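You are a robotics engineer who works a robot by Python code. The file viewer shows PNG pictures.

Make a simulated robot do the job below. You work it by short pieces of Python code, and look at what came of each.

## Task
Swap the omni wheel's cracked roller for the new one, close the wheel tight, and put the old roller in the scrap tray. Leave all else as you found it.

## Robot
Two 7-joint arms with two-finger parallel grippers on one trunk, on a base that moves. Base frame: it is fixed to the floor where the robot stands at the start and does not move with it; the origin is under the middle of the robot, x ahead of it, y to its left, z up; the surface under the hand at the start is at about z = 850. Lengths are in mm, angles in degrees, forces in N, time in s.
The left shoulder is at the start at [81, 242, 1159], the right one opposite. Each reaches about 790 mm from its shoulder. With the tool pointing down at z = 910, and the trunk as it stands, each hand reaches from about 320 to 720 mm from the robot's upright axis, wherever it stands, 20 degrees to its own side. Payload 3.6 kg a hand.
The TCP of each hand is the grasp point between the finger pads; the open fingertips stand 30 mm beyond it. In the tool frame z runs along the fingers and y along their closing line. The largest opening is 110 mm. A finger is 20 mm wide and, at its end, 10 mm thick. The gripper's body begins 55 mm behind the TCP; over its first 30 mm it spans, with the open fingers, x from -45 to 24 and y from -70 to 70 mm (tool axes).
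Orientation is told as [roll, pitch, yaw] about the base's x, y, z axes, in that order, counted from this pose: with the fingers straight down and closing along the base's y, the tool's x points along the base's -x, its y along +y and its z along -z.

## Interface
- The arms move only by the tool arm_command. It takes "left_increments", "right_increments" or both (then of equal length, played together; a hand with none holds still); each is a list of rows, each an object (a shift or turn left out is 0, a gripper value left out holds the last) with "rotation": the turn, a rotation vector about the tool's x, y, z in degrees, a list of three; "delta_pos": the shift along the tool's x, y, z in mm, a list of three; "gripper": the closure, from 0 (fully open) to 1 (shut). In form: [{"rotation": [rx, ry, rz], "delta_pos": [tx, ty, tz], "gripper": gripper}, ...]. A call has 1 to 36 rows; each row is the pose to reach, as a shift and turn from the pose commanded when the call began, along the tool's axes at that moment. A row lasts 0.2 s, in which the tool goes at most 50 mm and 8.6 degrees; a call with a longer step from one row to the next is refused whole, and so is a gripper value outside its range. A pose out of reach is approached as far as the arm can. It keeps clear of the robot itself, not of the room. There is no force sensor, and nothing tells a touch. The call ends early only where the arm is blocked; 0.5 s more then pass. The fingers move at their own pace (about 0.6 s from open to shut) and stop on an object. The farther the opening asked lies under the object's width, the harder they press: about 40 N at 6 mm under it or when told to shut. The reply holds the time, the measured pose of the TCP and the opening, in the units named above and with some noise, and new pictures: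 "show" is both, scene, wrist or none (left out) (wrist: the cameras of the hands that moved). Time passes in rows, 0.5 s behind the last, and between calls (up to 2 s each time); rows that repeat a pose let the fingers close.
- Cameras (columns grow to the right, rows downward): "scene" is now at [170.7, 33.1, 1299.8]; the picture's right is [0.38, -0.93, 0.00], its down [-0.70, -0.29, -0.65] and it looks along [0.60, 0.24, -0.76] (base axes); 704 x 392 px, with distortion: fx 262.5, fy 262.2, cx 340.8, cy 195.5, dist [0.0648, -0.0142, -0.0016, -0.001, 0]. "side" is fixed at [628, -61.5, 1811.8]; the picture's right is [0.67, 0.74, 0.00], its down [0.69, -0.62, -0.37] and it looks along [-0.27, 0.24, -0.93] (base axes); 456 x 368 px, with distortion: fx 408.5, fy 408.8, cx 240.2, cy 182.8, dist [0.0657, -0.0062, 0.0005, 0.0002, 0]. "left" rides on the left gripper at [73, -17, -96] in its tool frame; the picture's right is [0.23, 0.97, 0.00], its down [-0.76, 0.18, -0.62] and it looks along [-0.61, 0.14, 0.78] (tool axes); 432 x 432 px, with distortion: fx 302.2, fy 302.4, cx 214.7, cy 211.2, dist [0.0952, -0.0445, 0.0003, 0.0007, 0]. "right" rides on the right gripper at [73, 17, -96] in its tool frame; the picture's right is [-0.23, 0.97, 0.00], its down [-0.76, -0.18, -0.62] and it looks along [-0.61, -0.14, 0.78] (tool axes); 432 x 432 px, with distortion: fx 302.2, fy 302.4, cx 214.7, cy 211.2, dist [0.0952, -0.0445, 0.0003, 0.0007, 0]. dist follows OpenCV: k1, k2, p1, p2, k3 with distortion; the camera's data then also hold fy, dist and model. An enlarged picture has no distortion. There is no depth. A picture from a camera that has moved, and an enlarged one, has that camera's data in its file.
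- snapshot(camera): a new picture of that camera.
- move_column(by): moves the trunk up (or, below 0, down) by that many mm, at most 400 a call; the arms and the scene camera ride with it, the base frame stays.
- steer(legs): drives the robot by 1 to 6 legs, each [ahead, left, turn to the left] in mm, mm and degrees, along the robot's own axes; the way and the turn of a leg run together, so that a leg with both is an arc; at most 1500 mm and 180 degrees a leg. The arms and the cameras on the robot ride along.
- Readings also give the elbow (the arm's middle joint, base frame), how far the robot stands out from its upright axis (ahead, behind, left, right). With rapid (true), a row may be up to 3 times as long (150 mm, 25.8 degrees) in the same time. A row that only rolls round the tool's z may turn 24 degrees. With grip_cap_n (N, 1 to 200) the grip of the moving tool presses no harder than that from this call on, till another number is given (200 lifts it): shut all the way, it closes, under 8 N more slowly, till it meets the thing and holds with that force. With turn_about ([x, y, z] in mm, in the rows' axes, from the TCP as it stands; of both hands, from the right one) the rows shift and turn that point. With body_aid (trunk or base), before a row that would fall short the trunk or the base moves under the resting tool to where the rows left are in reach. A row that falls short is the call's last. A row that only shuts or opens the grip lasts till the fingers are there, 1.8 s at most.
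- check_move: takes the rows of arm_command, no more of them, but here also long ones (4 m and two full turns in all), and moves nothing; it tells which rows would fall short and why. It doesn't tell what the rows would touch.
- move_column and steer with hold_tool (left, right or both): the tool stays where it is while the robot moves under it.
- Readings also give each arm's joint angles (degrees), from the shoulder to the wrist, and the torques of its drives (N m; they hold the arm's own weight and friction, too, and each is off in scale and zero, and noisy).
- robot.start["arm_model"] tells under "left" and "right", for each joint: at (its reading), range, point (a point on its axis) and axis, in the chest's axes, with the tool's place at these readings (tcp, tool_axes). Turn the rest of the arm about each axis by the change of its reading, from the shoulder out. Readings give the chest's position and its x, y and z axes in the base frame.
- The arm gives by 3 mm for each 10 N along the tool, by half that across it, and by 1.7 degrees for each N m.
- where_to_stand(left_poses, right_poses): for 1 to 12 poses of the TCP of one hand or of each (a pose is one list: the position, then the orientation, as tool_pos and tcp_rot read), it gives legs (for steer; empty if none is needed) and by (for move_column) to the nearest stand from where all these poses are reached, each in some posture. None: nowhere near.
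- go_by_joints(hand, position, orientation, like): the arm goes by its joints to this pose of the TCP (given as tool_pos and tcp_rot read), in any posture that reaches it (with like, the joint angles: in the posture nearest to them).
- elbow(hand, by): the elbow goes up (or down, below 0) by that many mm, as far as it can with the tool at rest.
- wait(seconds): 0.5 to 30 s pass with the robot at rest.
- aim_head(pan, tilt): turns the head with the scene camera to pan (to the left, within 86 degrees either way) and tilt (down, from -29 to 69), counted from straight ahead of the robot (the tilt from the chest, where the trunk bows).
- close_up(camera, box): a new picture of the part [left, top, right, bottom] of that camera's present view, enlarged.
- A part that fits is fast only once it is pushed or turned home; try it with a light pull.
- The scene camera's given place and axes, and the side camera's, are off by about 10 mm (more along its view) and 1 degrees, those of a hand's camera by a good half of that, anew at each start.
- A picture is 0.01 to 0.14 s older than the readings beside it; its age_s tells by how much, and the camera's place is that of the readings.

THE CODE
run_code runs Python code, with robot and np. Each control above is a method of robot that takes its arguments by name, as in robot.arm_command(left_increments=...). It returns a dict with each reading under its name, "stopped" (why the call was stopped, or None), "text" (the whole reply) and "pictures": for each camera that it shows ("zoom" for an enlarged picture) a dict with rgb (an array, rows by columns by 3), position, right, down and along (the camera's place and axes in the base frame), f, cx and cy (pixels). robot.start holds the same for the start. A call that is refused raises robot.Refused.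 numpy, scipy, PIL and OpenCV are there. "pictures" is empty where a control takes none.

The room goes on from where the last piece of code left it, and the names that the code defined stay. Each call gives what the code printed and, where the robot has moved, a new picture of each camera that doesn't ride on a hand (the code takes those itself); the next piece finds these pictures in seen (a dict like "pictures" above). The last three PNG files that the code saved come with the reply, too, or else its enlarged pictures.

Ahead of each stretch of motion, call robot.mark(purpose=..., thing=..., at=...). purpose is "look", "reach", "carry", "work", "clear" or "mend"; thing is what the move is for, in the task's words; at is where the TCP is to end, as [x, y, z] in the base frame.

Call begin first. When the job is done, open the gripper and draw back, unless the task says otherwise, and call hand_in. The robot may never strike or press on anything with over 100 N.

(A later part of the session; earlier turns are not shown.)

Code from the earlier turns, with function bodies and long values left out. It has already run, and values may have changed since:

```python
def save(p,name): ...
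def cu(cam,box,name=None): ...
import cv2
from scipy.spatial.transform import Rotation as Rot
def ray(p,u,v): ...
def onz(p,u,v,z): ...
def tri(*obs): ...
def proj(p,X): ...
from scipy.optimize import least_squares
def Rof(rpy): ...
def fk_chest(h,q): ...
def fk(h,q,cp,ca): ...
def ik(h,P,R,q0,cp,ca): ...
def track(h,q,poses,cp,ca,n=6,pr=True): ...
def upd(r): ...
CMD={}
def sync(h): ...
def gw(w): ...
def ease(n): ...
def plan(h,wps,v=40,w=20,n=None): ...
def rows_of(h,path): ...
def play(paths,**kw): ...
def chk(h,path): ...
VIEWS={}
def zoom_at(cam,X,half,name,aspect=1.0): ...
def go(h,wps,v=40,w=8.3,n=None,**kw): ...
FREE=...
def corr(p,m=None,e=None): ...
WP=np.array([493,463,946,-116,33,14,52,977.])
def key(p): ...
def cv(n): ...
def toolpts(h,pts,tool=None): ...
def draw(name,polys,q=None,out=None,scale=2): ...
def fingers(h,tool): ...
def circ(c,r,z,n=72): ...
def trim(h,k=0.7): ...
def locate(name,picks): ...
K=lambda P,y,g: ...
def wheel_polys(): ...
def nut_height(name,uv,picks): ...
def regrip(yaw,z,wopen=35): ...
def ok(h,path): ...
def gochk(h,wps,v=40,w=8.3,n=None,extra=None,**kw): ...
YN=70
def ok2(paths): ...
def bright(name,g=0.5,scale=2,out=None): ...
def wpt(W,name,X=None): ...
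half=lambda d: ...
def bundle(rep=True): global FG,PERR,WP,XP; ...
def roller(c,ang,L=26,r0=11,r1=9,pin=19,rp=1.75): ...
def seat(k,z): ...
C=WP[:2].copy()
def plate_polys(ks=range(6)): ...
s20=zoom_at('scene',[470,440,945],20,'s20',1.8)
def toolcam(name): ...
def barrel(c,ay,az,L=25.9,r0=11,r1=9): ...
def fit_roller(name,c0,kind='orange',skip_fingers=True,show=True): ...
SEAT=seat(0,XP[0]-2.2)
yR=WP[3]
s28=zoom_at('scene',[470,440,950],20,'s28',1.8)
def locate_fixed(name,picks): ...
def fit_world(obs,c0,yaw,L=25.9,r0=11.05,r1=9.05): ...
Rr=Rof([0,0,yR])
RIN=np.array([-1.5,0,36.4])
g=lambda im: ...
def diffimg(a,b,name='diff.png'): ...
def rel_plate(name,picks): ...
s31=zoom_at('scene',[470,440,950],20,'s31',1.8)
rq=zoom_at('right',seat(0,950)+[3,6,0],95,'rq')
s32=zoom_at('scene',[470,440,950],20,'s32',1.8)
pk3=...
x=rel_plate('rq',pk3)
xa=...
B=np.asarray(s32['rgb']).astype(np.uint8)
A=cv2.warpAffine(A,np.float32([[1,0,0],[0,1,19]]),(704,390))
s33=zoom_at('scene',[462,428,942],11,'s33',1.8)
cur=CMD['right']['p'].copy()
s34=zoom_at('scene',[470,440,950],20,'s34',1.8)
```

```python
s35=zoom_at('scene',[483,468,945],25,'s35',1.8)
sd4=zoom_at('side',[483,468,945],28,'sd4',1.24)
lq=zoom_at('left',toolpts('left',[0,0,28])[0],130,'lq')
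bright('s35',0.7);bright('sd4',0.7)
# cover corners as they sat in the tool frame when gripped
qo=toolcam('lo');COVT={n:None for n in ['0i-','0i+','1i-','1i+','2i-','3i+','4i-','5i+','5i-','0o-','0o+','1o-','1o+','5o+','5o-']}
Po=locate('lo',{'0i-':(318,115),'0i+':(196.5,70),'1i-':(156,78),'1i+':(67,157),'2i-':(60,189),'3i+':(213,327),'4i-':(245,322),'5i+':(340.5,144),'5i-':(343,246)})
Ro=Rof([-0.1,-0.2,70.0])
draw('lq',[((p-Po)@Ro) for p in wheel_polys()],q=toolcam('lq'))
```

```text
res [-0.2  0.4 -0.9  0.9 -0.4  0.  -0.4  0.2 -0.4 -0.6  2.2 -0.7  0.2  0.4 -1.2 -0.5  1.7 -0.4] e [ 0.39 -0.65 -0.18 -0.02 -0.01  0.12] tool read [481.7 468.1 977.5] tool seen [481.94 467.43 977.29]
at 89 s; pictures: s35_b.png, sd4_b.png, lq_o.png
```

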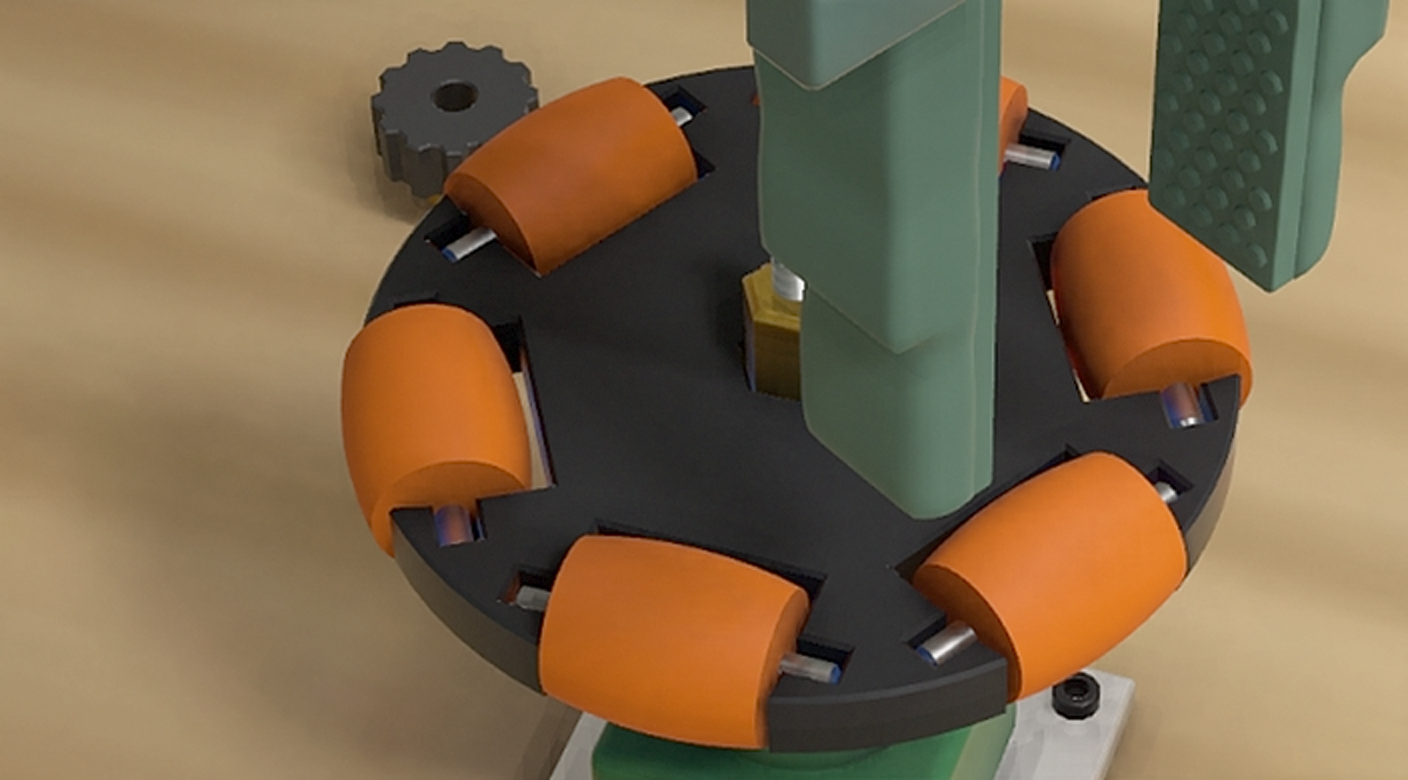

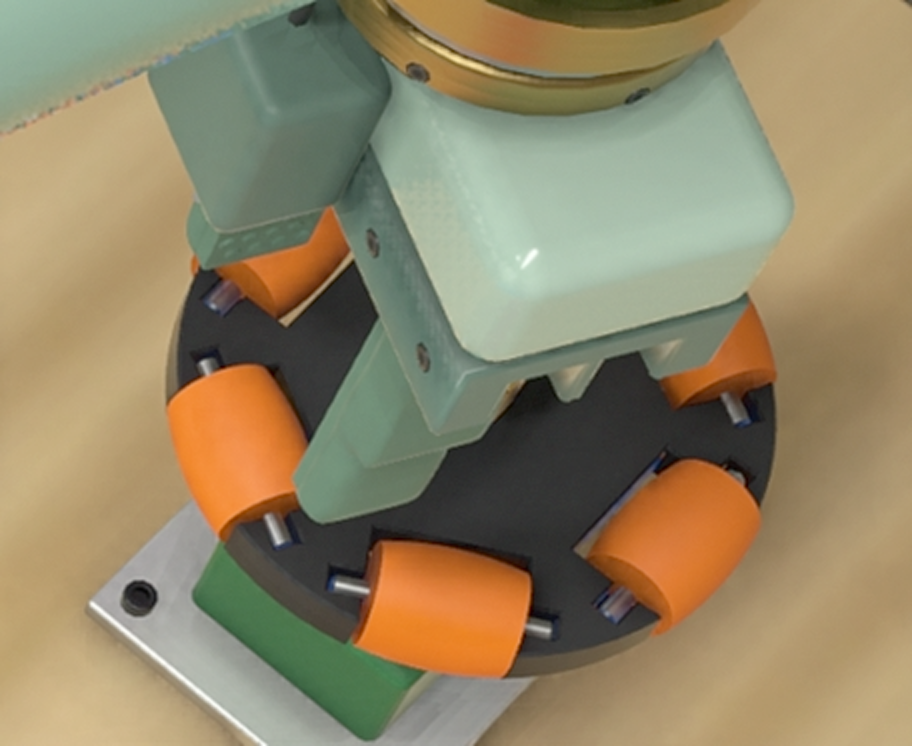

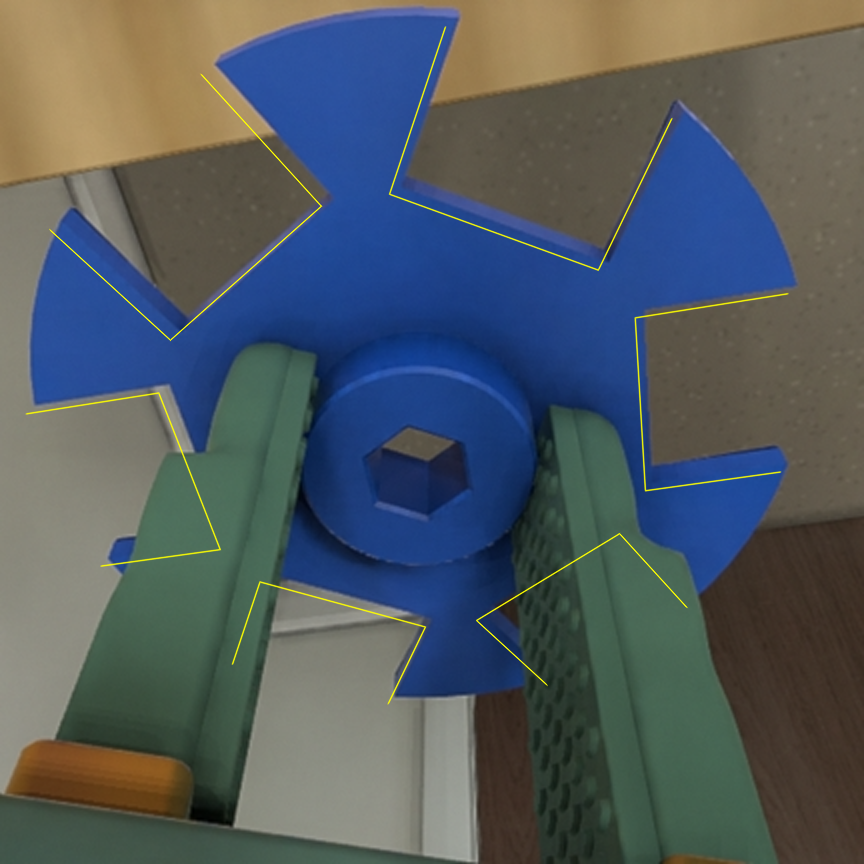

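```python
for n in ['l1','la1','lb1','lc','ld','ln','lo','lp','lq','ra','rb','rc','rg','rh','rj','ro','rp','rq']:
    p=VIEWS[n];P,rpy,_=p['tool'];R=Rof(rpy);print(n,R.T@(np.array(p['position'])-P),np.degrees(R.T@np.array(p['along'])),np.degrees(R.T@np.array(p['right'])))
```

```text
l1 [ 72.3  -16.07 -94.67] [-34.76   8.21  44.81] [12.97 55.81 -0.17]
la1 [ 73.35 -16.71 -94.7 ] [-34.76   8.08  44.82] [13.03 55.79  0.04]
lb1 [ 71.46 -17.48 -94.26] [-34.8    8.01  44.81] [12.92 55.82  0.06]
lc [ 71.97 -16.62 -94.5 ] [-34.78   8.12  44.81] [12.93 55.81 -0.08]
ld [ 71.39 -16.95 -94.39] [-34.74   8.07  44.84] [12.93 55.82 -0.03]
ln [ 71.95 -15.89 -93.94] [-34.72   8.14  44.85] [13.03 55.8  -0.03]
lo [ 71.03 -17.87 -95.72] [-34.72   8.08  44.86] [12.91 55.82 -0.06]
lp [ 73.51 -15.99 -96.59] [-34.75   8.03  44.84] [12.96 55.81  0.04]
lq [ 72.04 -16.69 -94.55] [-34.7    8.14  44.86] [13.03 55.79 -0.05]
ra [ 72.34  16.11 -95.61] [-34.71  -8.05  44.87] [-12.93  55.81  -0.  ]
rb [ 73.43  17.28 -95.34] [-34.82  -8.13  44.77] [-12.95  55.81   0.07]
rc [ 73.59  16.46 -93.97] [-34.82  -8.13  44.77] [-13.05  55.79  -0.02]
rg [ 72.52  16.74 -95.24] [-34.86  -8.15  44.74] [-13.05  55.79   0.  ]
rh [ 73.53  17.93 -94.9 ] [-34.79  -8.28  44.77] [-13.17  55.76   0.08]
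rj [ 74.35  16.77 -94.69] [-34.8   -8.15  44.79] [-13.05  55.79   0.02]
ro [ 72.2   16.94 -94.58] [-34.83  -8.09  44.77] [-13.09  55.78  -0.1 ]
rp [ 73.91  17.86 -95.46] [-34.82  -8.2   44.75] [-13.06  55.79   0.05]
rq [ 73.2   17.32 -96.66] [-34.85  -8.11  44.75] [-13.05  55.79  -0.05]
at 89 s; pictures: none, as the robot has not moved
```

```python
def camframe(q): return np.array(q['position']),np.array([q['right'],q['down'],q['along']]).T
def camonly(name):
    q=dict(VIEWS[name]);q.update(position=np.zeros(3),right=np.array([1.,0,0]),down=np.array([0,1.,0]),along=np.array([0,0,1.]));return q
o_lo,C_lo=camframe(cv('lo'))
draw('lq',[(p-o_lo)@C_lo for p in wheel_polys()+[circ(C,16,957.3)]],q=camonly('lq'))
print(o_lo)
```

```text
[ 470.94  392.05 1071.28]
at 89 s; pictures: lq_o.png
```

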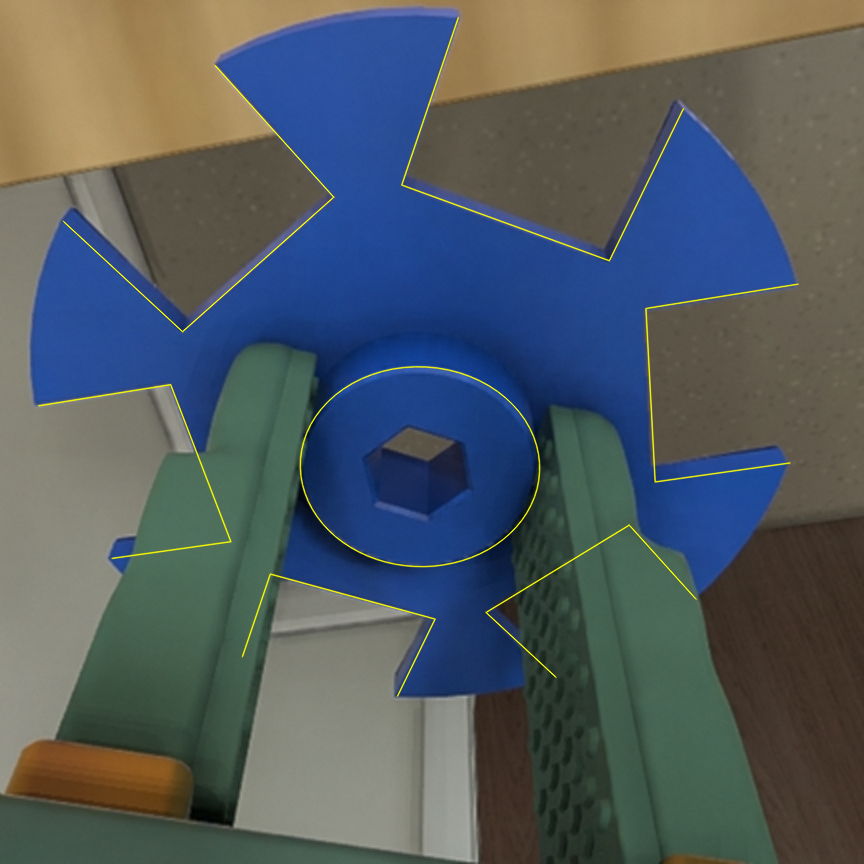

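```python
cur=CMD['right']['p'].copy()
pr_=plan('right',[(cur+[-5,-70,35],yR+12,gw(60)),([400,80,1100],-55,0.0)],v=42,w=8.3)
cl=CMD['left'];hold=K(cl['p'],cl['rpy'][2],1)
pl_=[hold]*2+plan('left',[([478,495,1028],YN+0.6,None),([483.5,467.6,1020],YN+0.8,None),([483.5,467.6,1008],YN+0.8,None)],v=[32,20,10],w=8.3)
g=ok2({'left':pl_,'right':pr_});print(g,len(pl_),len(pr_))
if g[0]:
    robot.mark(purpose='carry',thing="wheel's cover",at=[482.5,467.9,977.5])
    r=play({'left':pl_,'right':pr_})
    lr=zoom_at('left',toolpts('left',[8,0,45])[0],125,'lr')
    s36=zoom_at('scene',[483,468,958],28,'s36',1.8)
    bright('lr',0.6);bright('s36',0.7)
```

```text
(True, 'every row is in reach') 11 10
left cmd [ 483.5  467.6 1008.     0.     0.    70.8] meas [481.9, 467.5, 1008.4] [0.1, 0.0, 71.0] w 30.8 q [-44. 147.  50. 107. 138. -79. 152.] tq [14.87, 0.81, 6.3, -2.5, 0.07, 0.0, 0.02]
right cmd [ 400.   80. 1100.    0.    0.  -55.] meas [400.8, 80.9, 1101.8] [-0.2, -0.1, -54.8] w 110.0 q [ 135.   50. -104.  121. -100.  110.  -93.] tq [10.98, -2.83, 6.16, -3.03, -0.11, 0.03, 0.02]
t 92.1 stopped None
at 92 s; pictures: scene, side, s36.png, lr_b.png, s36_b.png
```

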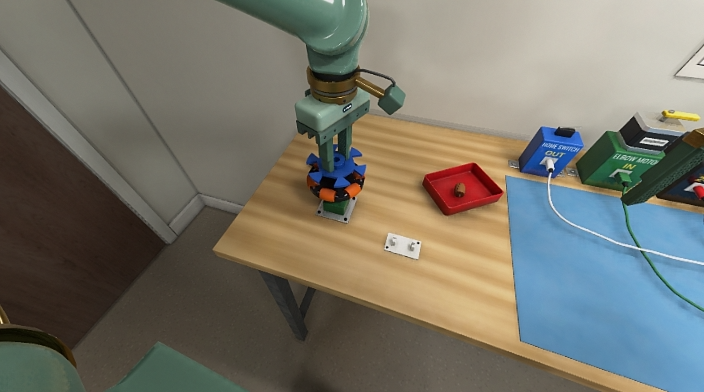

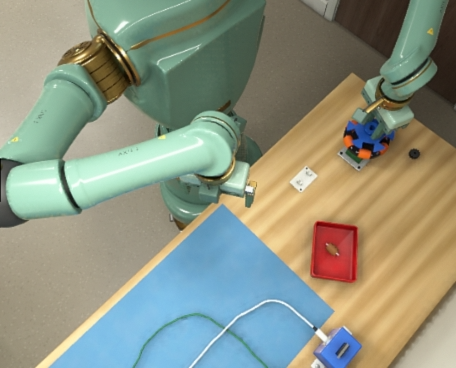

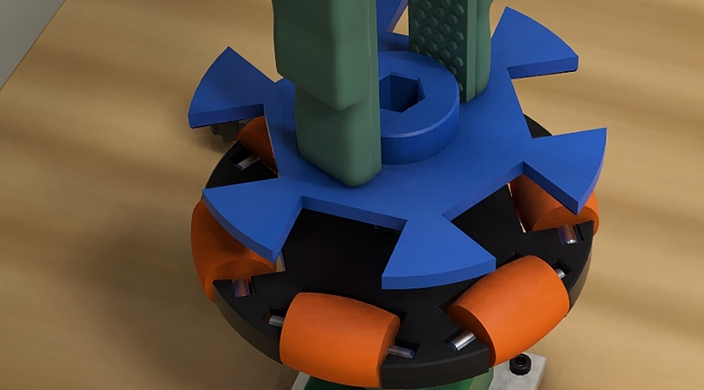

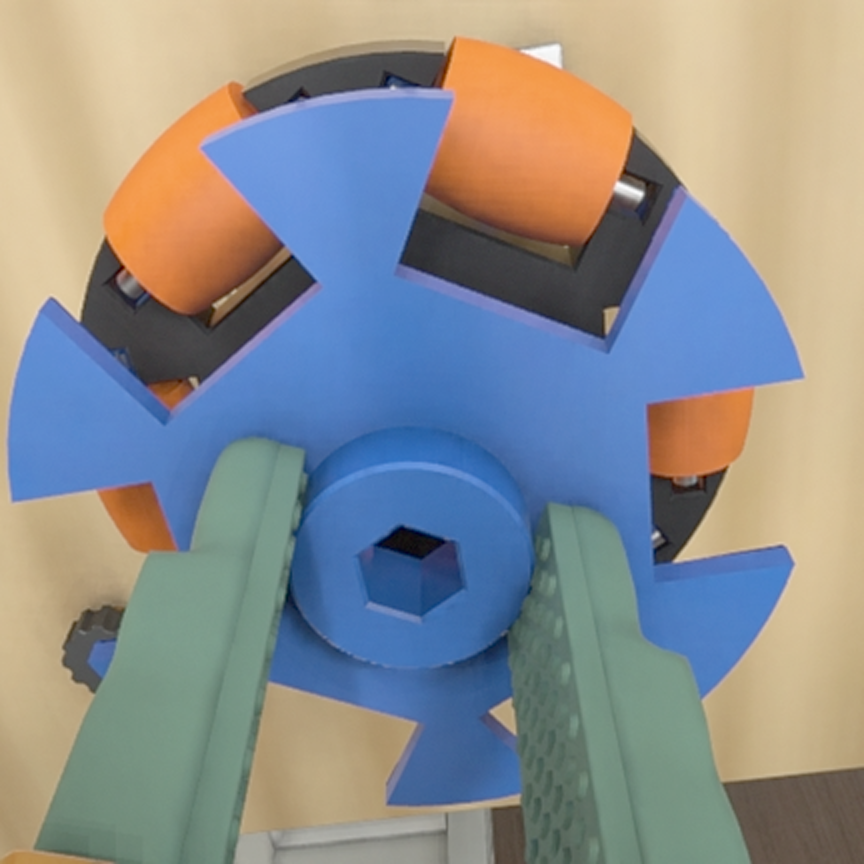

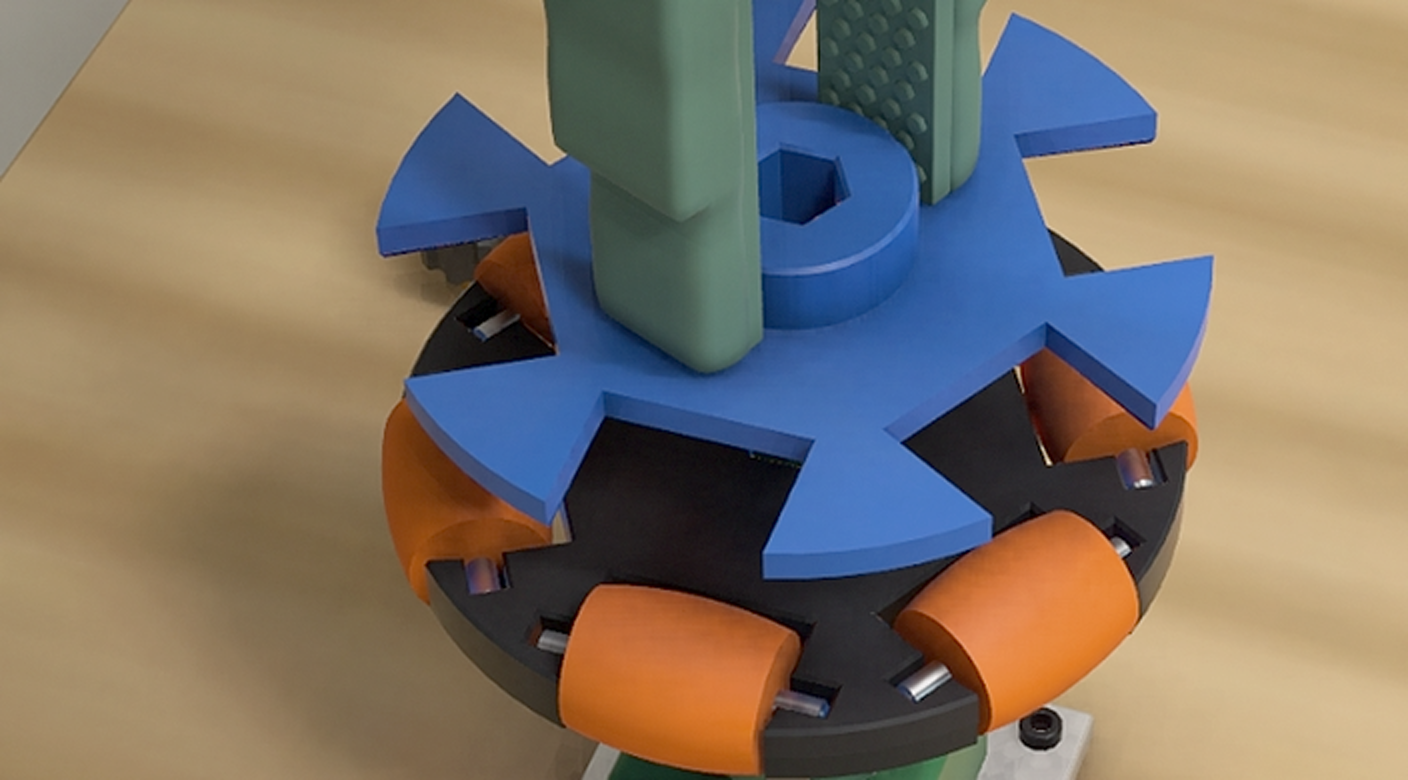

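```python
C3=np.array([C[0],C[1],WP[2]])
def wp2(n):
    X=wpt(WP,n).copy()
    if n[0]=='B':
        a=np.radians(WP[3]+60*int(n[1]));X+=np.array([-np.sin(a),np.cos(a),0])*(0.4 if n[3]=='+' else -0.4)
    return X
def fit_cover(sname,sp,lname,lp,z0):
    def f(x):
        Rc=Rot.from_rotvec(x[3:6],degrees=True);cov=lambda X:Rc.apply(X-C3)+C3+x[:3]
        Rp=Rot.from_rotvec([0,0,x[8]],degrees=True);pla=lambda X:Rp.apply(X-C3)+C3+[x[6],x[7],0]
        def pt(n): return FREE[n] if n in FREE else wpt(WP,n) if n=='stud' else pla(wp2(n)) if n[0] in 'BS' else cov(wp2(n))
        res=[(proj(corr(VIEWS[sname],None,x[9:15]),[pt(n) for n in sp])-np.array(list(sp.values()))).ravel()]
        q=dict(VIEWS[lname]);Cc=Rc.as_matrix()@C_lo;q.update(position=cov(o_lo),right=Cc[:,0],down=Cc[:,1],along=Cc[:,2])
        res.append((proj(q,[pt(n) for n in lp])-np.array(list(lp.values()))).ravel())
        return np.r_[np.concatenate(res),x[3:5]/0.3,x[6:8]/0.3,x[9:12]/1.0,x[12:15]/0.15]
    s=least_squares(f,np.r_[0,0,z0,np.zeros(12)],loss='soft_l1');x=s.x;sd=np.sqrt(np.diag(np.linalg.inv(s.jac.T@s.jac)))
    print('cover',x[:6],'sd',sd[:6],'plate',x[6:9],'\nres',s.fun[:-10].round(1));return x
x=fit_cover('s36',half({'0i-':(886,428),'0i+':(1046,323),'0o-':(991,517),'0o+':(1154,405),'1i-':(1064,276),'1i+':(1015,136),'1o-':(1213,256),'1o+':(1157,112),'2o-':(1013,12),'3o+':(457,93),'3i+':(550,165),'4i-':(526,208),'4i+':(556,353),'4o-':(377,231),'4o+':(406,380),'5i-':(604,392),'5i+':(813,439),'5o-':(546,501),'5o+':(763,552),
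 'B0i-':(875,613),'B0o-':(977,695),'B1i-':(1049,466),'B1o-':(1187,441),'B4o+':(426,562),'B4i+':(571,542),'B5o+':(761,731),'S0-i':(888,683),'S0-o':(917,704),'S0+i':(1117,520),'S0+o':(1146,539),'S5+i':(840,687),'S5+o':(824,719),'S5-i':(541,617),'S5-o':(524,646),'S3+o':(455,319),'b+-':(1041,724)}),
 'lr',half({'B0i-':(575,268),'B1i+':(212,329),'S0-o':(661,185),'S0-i':(644,220),'S0+o':(386,71),'S1-o':(304,88),'S1+o':(103,283),'S1+i':(134,310),'B1o-':(243,92)}),30)
```

```text
cover [-0.81 -1.22 29.52 -0.01 -0.11  0.88] sd [0.3  0.26 0.26 0.17 0.17 0.18] plate [0.02 0.05 0.82] 
res [-1.5  0.8  0.2 -0.5  0.3 -0.6  0.9 -0.6  0.4  0.6 -0.7 -0.9 -0.3 -0.8 -0.5  0.5 -0.9  0.2  0.5 -0.2 -0.3  0.  -0.1 -0.4  1.7  1.3 -0.1 -0.8 -0.5
 -0.3 -0.8 -0.3  1.2  0.7 -0.1  0.1  0.4  0.5 -0.4  0.5 -0.4  1.9  0.1 -0.5  0.8  0.9  0.4  1.3  0.7 -0.4  3.1  1.4 -1.5 -1.7 -1.4  0.2 -0.4 -0.5
 -0.1  1.4  0.5  0.   1.6 -0.  -1.4 -2.2 -0.7 -1.3  1.2  0.2 -0.1 -0.1  0.7 -0.6 -2.6  1.1  0.6 -0.7  0.   0.9 -0.9 -0.3 -0.9 -0.5  0.9  0.9 -0.3
  1.3  0.4 -0.1]
at 92 s; pictures: none, as the robot has not moved
```

```python
cur=CMD['left']['p'].copy();yc=CMD['left']['rpy'][2]
r=play({'left':[K(cur+[0.8,1.2,-4],yc,1),K(cur+[0.8,1.2,-10],yc,1),K(cur+[0.8,1.2,-14.5],yc,1)]})
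ls=zoom_at('left',toolpts('left',[8,0,40])[0],125,'ls')
s37=zoom_at('scene',[483,468,958],28,'s37',1.8)
bright('ls',0.6);bright('s37',0.7)
```

```text
left cmd [484.3 468.8 993.5   0.    0.   70.8] meas [481.0, 468.9, 993.3] [0.1, 0.0, 70.9] w 30.8 q [-47. 146.  51. 107. 134. -78. 152.] tq [14.56, 0.28, 6.65, -2.71, 0.06, 0.0, 0.02]
t 93.2 stopped None
at 93 s; pictures: scene, side, s37.png, ls_b.png, s37_b.png
```

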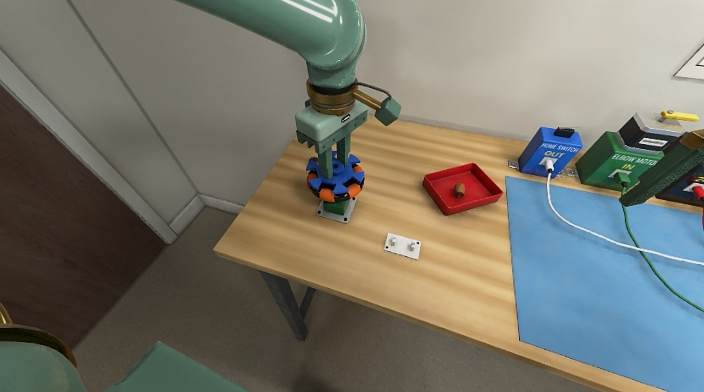

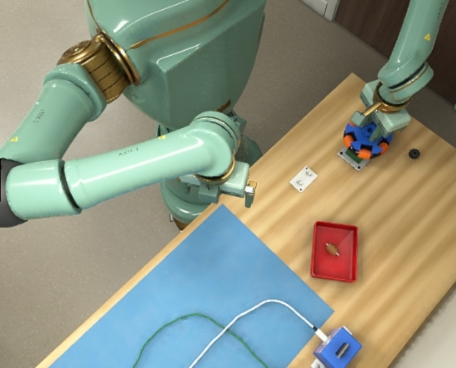

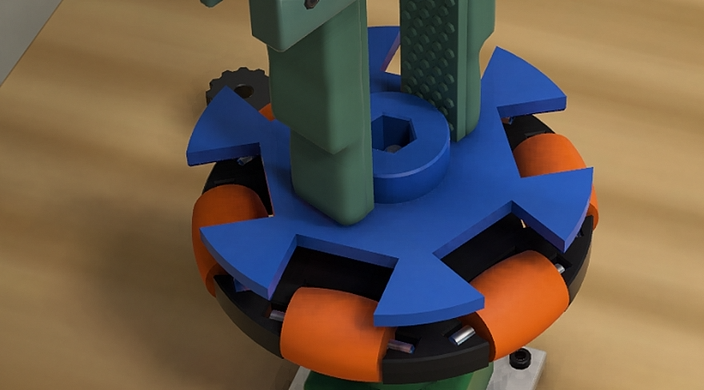

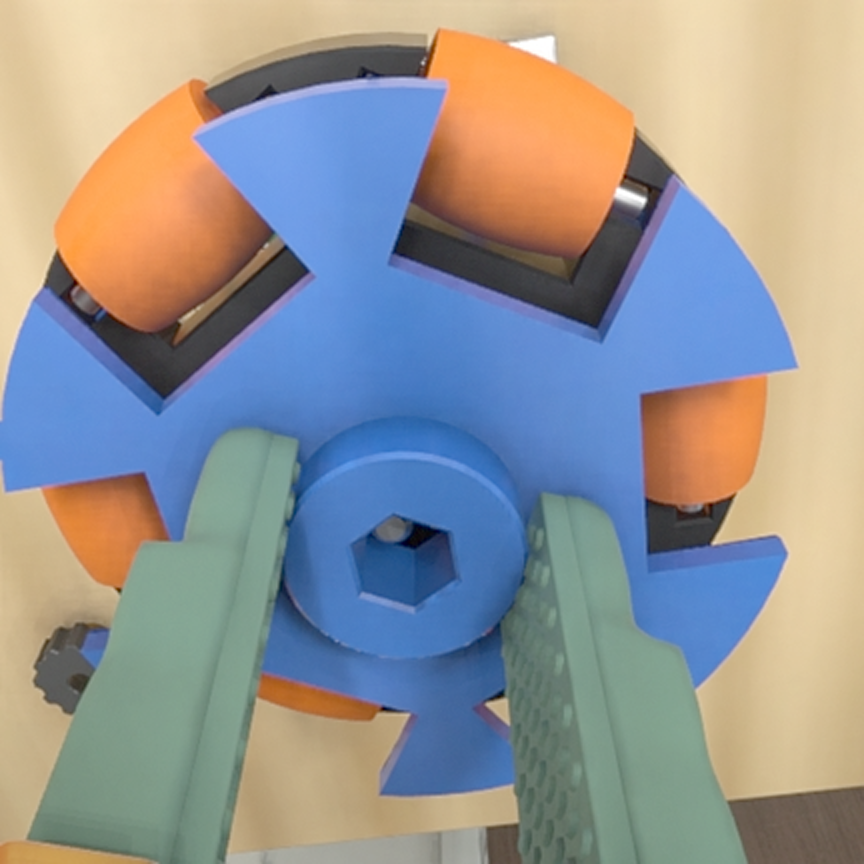

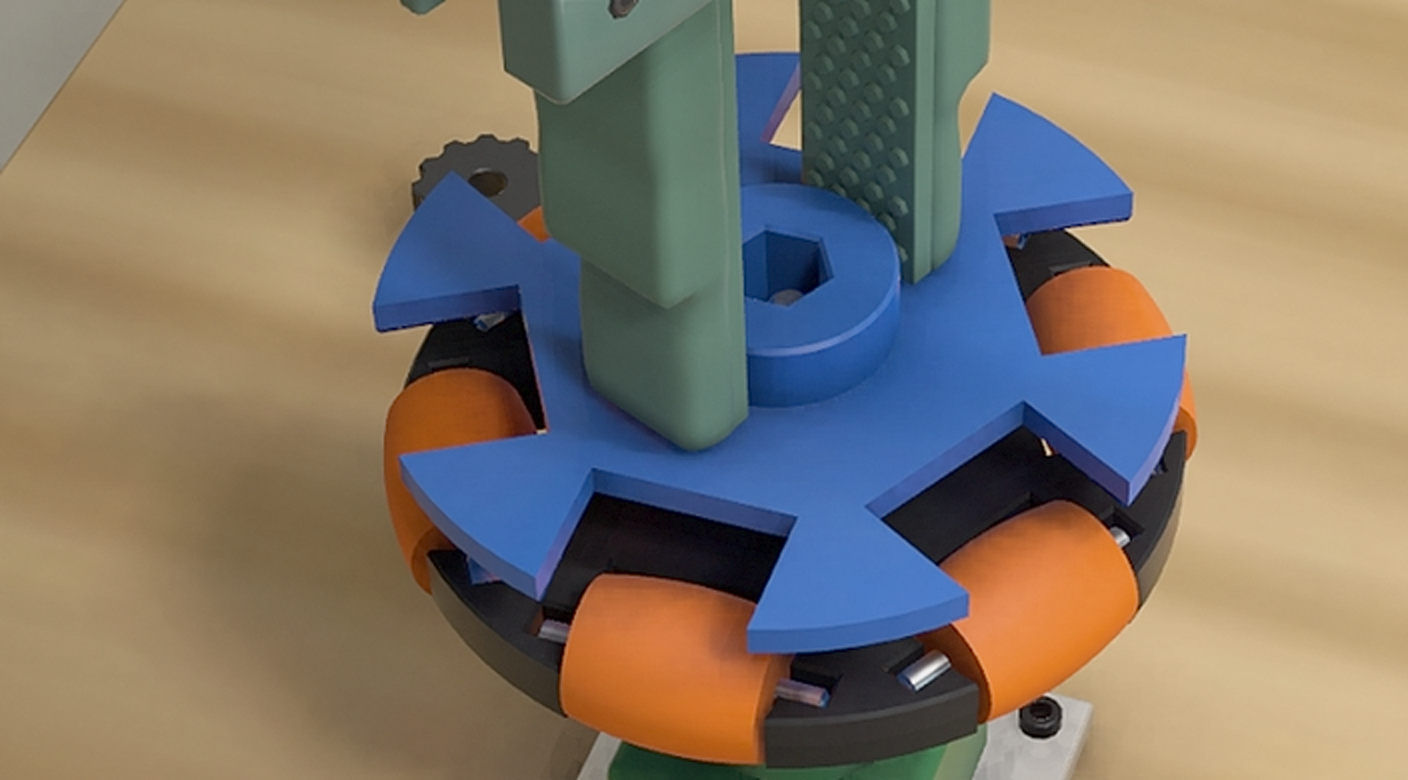

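```python
x=fit_cover('s37',half({'0i-':(866,506),'0i+':(1024,402),'0o-':(969,593),'0o+':(1129,483),'1i-':(1041,355),'1i+':(994,215),'1o-':(1187,334),'1o+':(1133,191),'2o-':(994,92),'3o+':(452,171),'4i-':(519,286),'4i+':(548,432),'4o-':(373,305),'4o+':(401,456),'5i-':(594,469),'5i+':(797,516),'5o-':(536,579),'5o+':(748,629),
 'B0o-':(977,686),'B1o-':(1187,432),'B4o+':(427,551),'B5o+':(763,721),'S0-i':(889,672),'S0-o':(918,694),'S0+i':(1117,510),'S0+o':(1146,529),'S5+i':(840,678),'S5+o':(825,709),'b+-':(1041,714)}),
 'ls',half({'B0i-':(573,284),'B1i+':(175,348),'S0+o':(361,67),'S1-o':(273,84),'B1o-':(206,90),'stud':(391,531),'S1+i':(92,328),'S5+o':(715,515),'S5+i':(675,519)}),15)
```

```text
cover [-1.85  0.8  13.74 -0.   -0.16  0.79] sd [0.22 0.22 0.26 0.18 0.18 0.18] plate [-0.02  0.    0.57] 
res [  -0.6    0.7    0.3   -0.7    0.4    0.2    0.6   -0.4    1.     0.5    0.1   -0.8   -0.2   -0.2    0.1    0.7   -0.6   -0.2    0.5   -0.2   -0.2
   -0.4    1.3    0.5    0.2    1.    -0.4    0.3   -0.9   -0.1    1.     1.     0.3   -0.5    0.     0.4   -1.1    1.     0.8    0.5   -0.     0.3
    1.3    0.6   -2.7   -1.8   -2.6   -0.4   -0.6   -0.6   -0.5    1.4   -0.2   -1.2    0.4   -0.8   -0.2   -1.     0.8   -1.2   -2.1    0.8    1.1
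   -0.2   -0.3    0.2    1.    -0.2    0.4   -0.5   -0.8    0.7   -0.4 -127.6   -1.3 -126.1]
at 93 s; pictures: none, as the robot has not moved
```

```python
x=fit_cover('s37',half({'0i-':(866,506),'0i+':(1024,402),'0o-':(969,593),'0o+':(1129,483),'1i-':(1041,355),'1i+':(994,215),'1o-':(1187,334),'1o+':(1133,191),'2o-':(994,92),'3o+':(452,171),'4i-':(519,286),'4i+':(548,432),'4o-':(373,305),'4o+':(401,456),'5i-':(594,469),'5i+':(797,516),'5o-':(536,579),'5o+':(748,629),
 'B0o-':(977,686),'B1o-':(1187,432),'B4o+':(427,551),'B5o+':(763,721),'S0-i':(889,672),'S0-o':(918,694),'S0+i':(1117,510),'S0+o':(1146,529),'S5+i':(840,678),'S5+o':(825,709),'b+-':(1041,714)}),
 'ls',half({'B0i-':(573,284),'B1i+':(175,348),'S0+o':(361,67),'S1-o':(273,84),'B1o-':(206,90),'stud':(391,531),'S1+i':(92,328),'S5-o':(715,515),'S5-i':(675,519)}),15)
cur=CMD['left']['p'].copy();d=-0.8*x[:2]
r=play({'left':[K(cur+[d[0],d[1],-0.5],yc,1)]*2})
lt=zoom_at('left',toolpts('left',[8,0,40])[0],125,'lt')
s38=zoom_at('scene',[483,468,958],28,'s38',1.8)
bright('lt',0.6);bright('s38',0.7)
```

```text
cover [-1.91  0.74 14.12  0.07 -0.11  0.76] sd [0.21 0.24 0.26 0.19 0.18 0.18] plate [-0.01 -0.05  0.72] 
res [-0.8  0.5  0.1 -0.8  0.2  0.   0.4 -0.5  0.8  0.5 -0.  -0.9 -0.3 -0.2 -0.   0.7 -0.7 -0.3  0.5 -0.4 -0.3 -0.7  1.2  0.2  0.2  0.7 -0.5 -0.1 -1.
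 -0.4  0.8  0.8  0.2 -0.9 -0.1  0.1 -0.7  1.3  0.6  0.6  0.4  1.4  2.   1.2 -2.2 -1.3 -2.1  0.  -0.5 -0.4 -0.4  1.5  0.4 -0.7  1.  -0.3 -0.3 -0.7
  0.1 -2.  -2.3  0.6  0.2 -0.5 -1.1  0.1  0.3 -0.2  0.3 -1.  -0.9  0.6 -0.4  2.2  1.9  2.8]
left cmd [485.83 468.2  993.     0.     0.    70.8 ] meas [483.0, 469.1, 992.8] [0.1, 0.0, 71.0] w 30.8 q [-47. 146.  51. 107. 134. -78. 152.] tq [14.67, 1.1, 6.53, -2.66, -0.05, 0.04, 0.0]
t 93.6 stopped None
at 94 s; pictures: scene, side, s38.png, lt_b.png, s38_b.png
```

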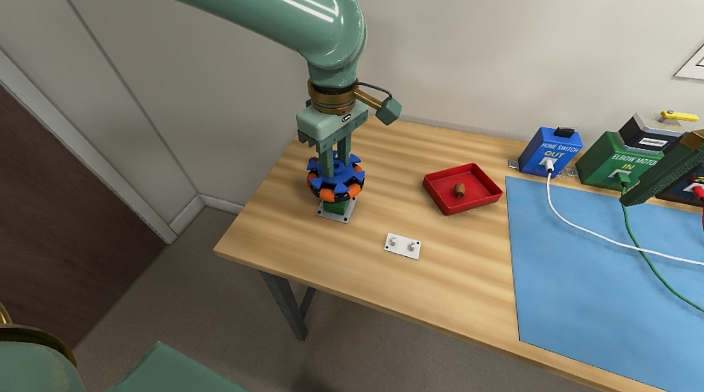

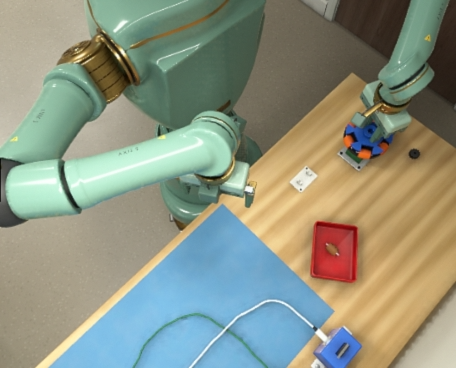

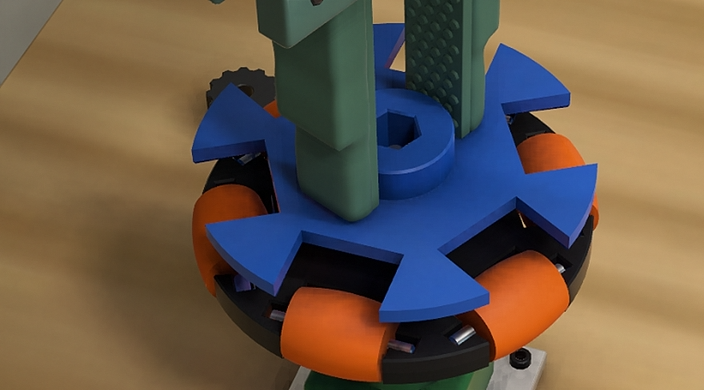

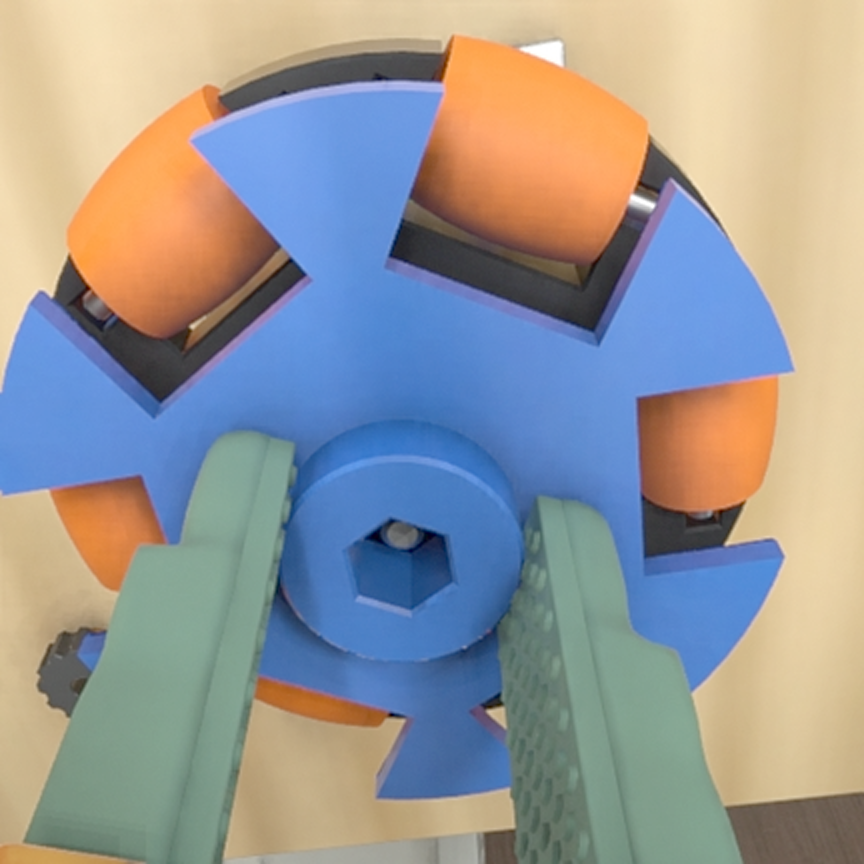

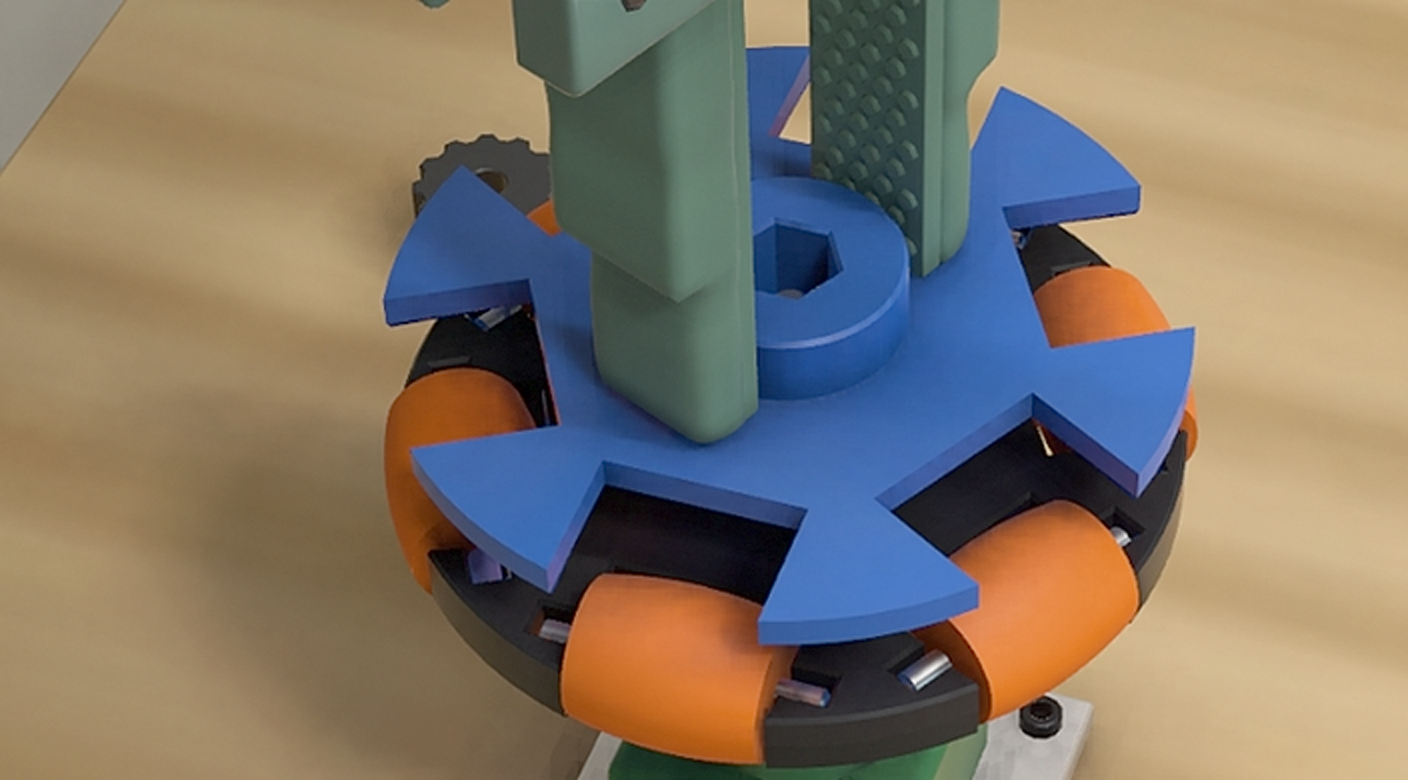

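```python
cur=CMD['left']['p'].copy()
robot.mark(purpose='work',thing="wheel's cover",at=[482.5,467.9,977.5])
r=play({'left':[K(cur+[0,0,-z],yc,1) for z in(2,4,6)]})
lu=zoom_at('left',toolpts('left',[8,0,40])[0],125,'lu')
s39=zoom_at('scene',[483,468,958],28,'s39',1.8)
bright('lu',0.6);bright('s39',0.7)
```

```text
left cmd [485.83 468.2  987.     0.     0.    70.8 ] meas [483.7, 469.0, 988.3] [0.0, 0.1, 70.9] w 30.8 q [-48. 146.  51. 107. 134. -77. 152.] tq [12.64, 0.67, 4.55, -2.46, -0.53, 0.0, 0.08]
t 94.4 stopped None
at 94 s; pictures: scene, side, s39.png, lu_b.png, s39_b.png
```

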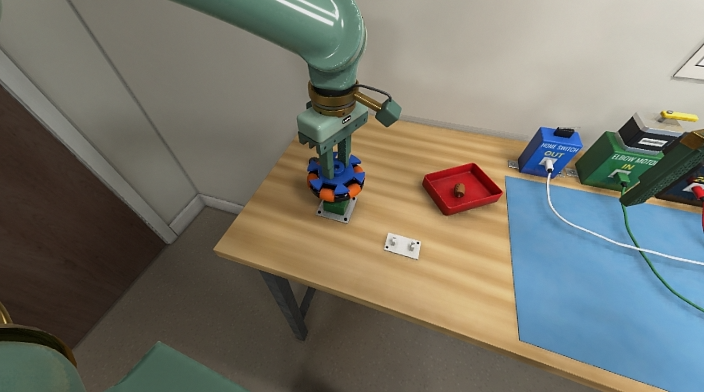

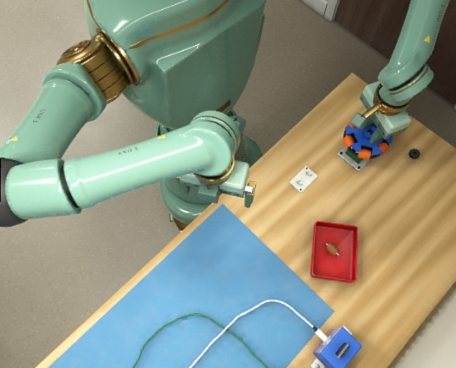

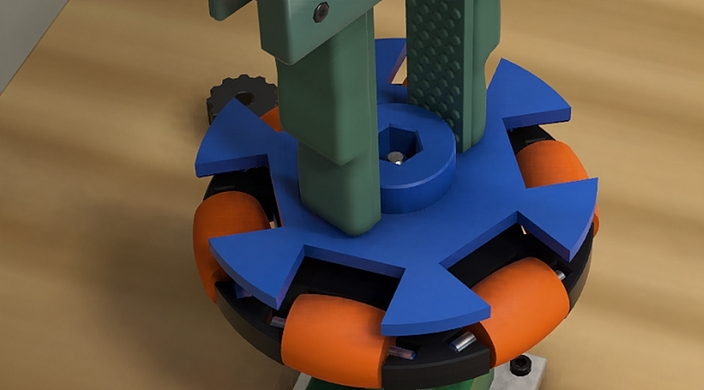

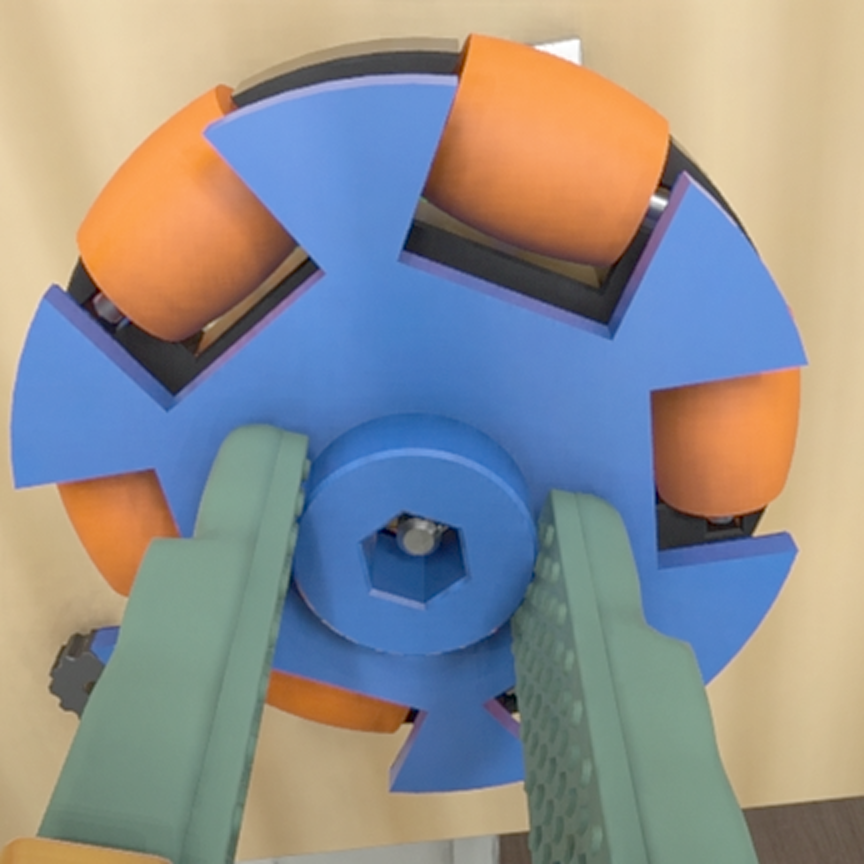

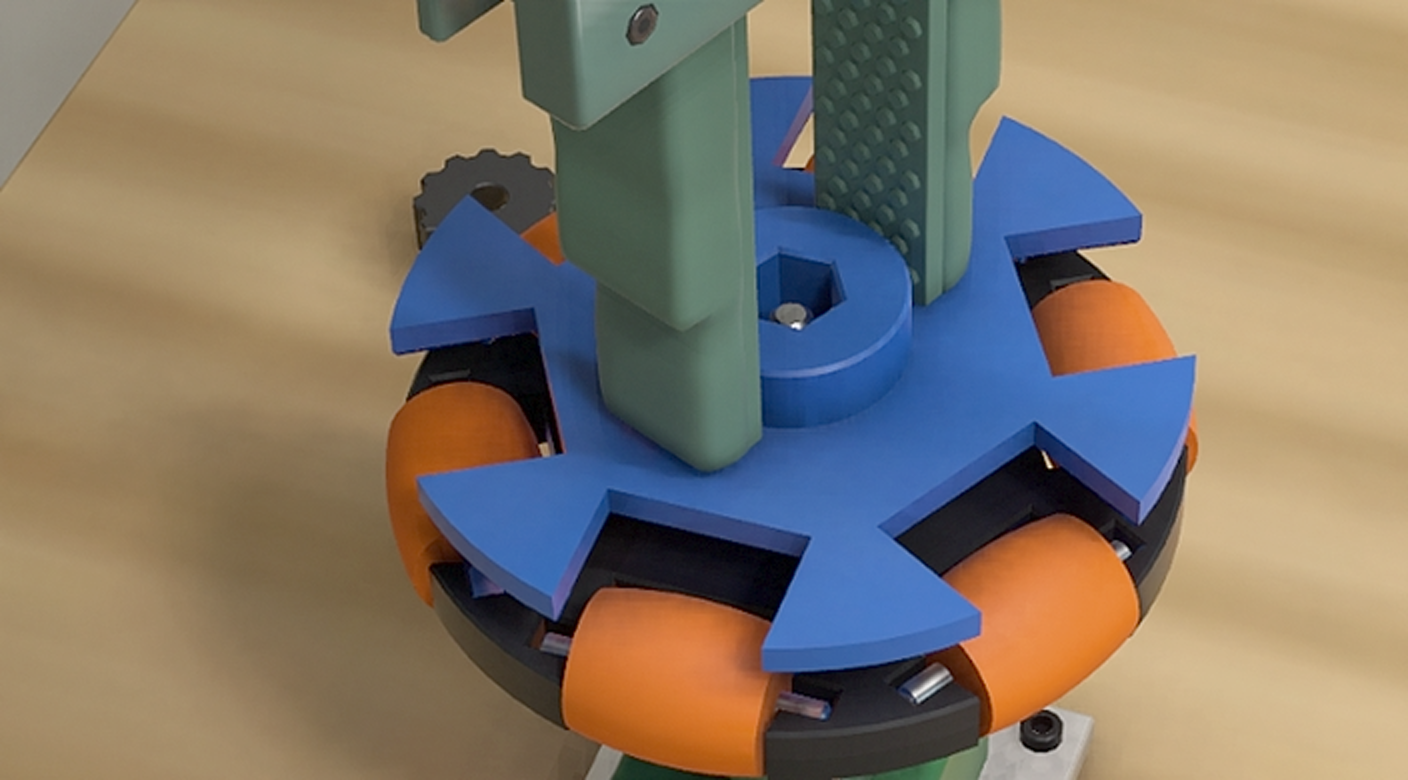

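```python
x=fit_cover('s39',half({'0i-':(878,526),'0i+':(1035,422),'0o-':(980,612),'0o+':(1140,503),'1i-':(1052,377),'1i+':(1005,237),'1o-':(1196,355),'1o+':(1142,214),'2o-':(1003,115),'3o+':(468,194),'4i-':(534,309),'4i+':(564,454),'4o-':(390,329),'4o+':(418,478),'5i-':(609,490),'5i+':(810,537),'5o-':(553,599),'5o+':(762,649),
 'B0o-':(979,698),'B1o-':(1188,445),'B4o+':(429,564),'B5o+':(764,733),'S0-i':(890,685),'S0-o':(919,706),'S0+i':(1118,523),'S0+o':(1147,542),'S5+i':(841,690),'S5+o':(826,721),'b+-':(1042,726)}),
 'lu',half({'B0i-':(602,290),'B1i+':(196,357),'B1o-':(231,97),'stud':(418,537),'S5-o':(745,526)}),12)
lv=zoom_at('left',toolpts('left',[0,0,28])[0],36,'lv');bright('lv',0.6)
draw('rs',[np.array([[C[0]+6.93*np.cos(a),C[1]+6.93*np.sin(a),z] for a in np.radians(WP[3]+np.arange(7)*60)]) for z in(953.5,)],q=corr(VIEWS['rs']))
```

```text
cover [ 0.37  0.43 10.6  -0.09 -0.19  0.77] sd [0.2  0.27 0.27 0.18 0.19 0.18] plate [0.02 0.2  0.83] 
res [-0.6  0.7 -0.1 -0.3  0.5  0.2 -0.2 -0.4  0.5  0.1 -0.3 -0.6 -0.4 -0.1 -0.   0.4 -0.1 -0.1  0.2  0.  -0.1 -0.8  0.9  0.   0.1  0.2 -0.4 -0.2 -0.9
 -0.3  0.9  0.5 -0.2 -0.7 -0.1 -0.1 -0.8  1.3  0.5  0.4  0.6  1.4  2.6  1.2 -1.7 -1.7 -1.7  0.1 -0.5 -0.7 -0.4  1.2  0.9 -0.6  1.6 -0.2  0.2  0.
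  0.5 -0.7 -1.6  1.   0.  -0.4  0.1  1.8 -0.5  2.1]
at 94 s; pictures: lv.png, lv_b.png, rs_o.png
```

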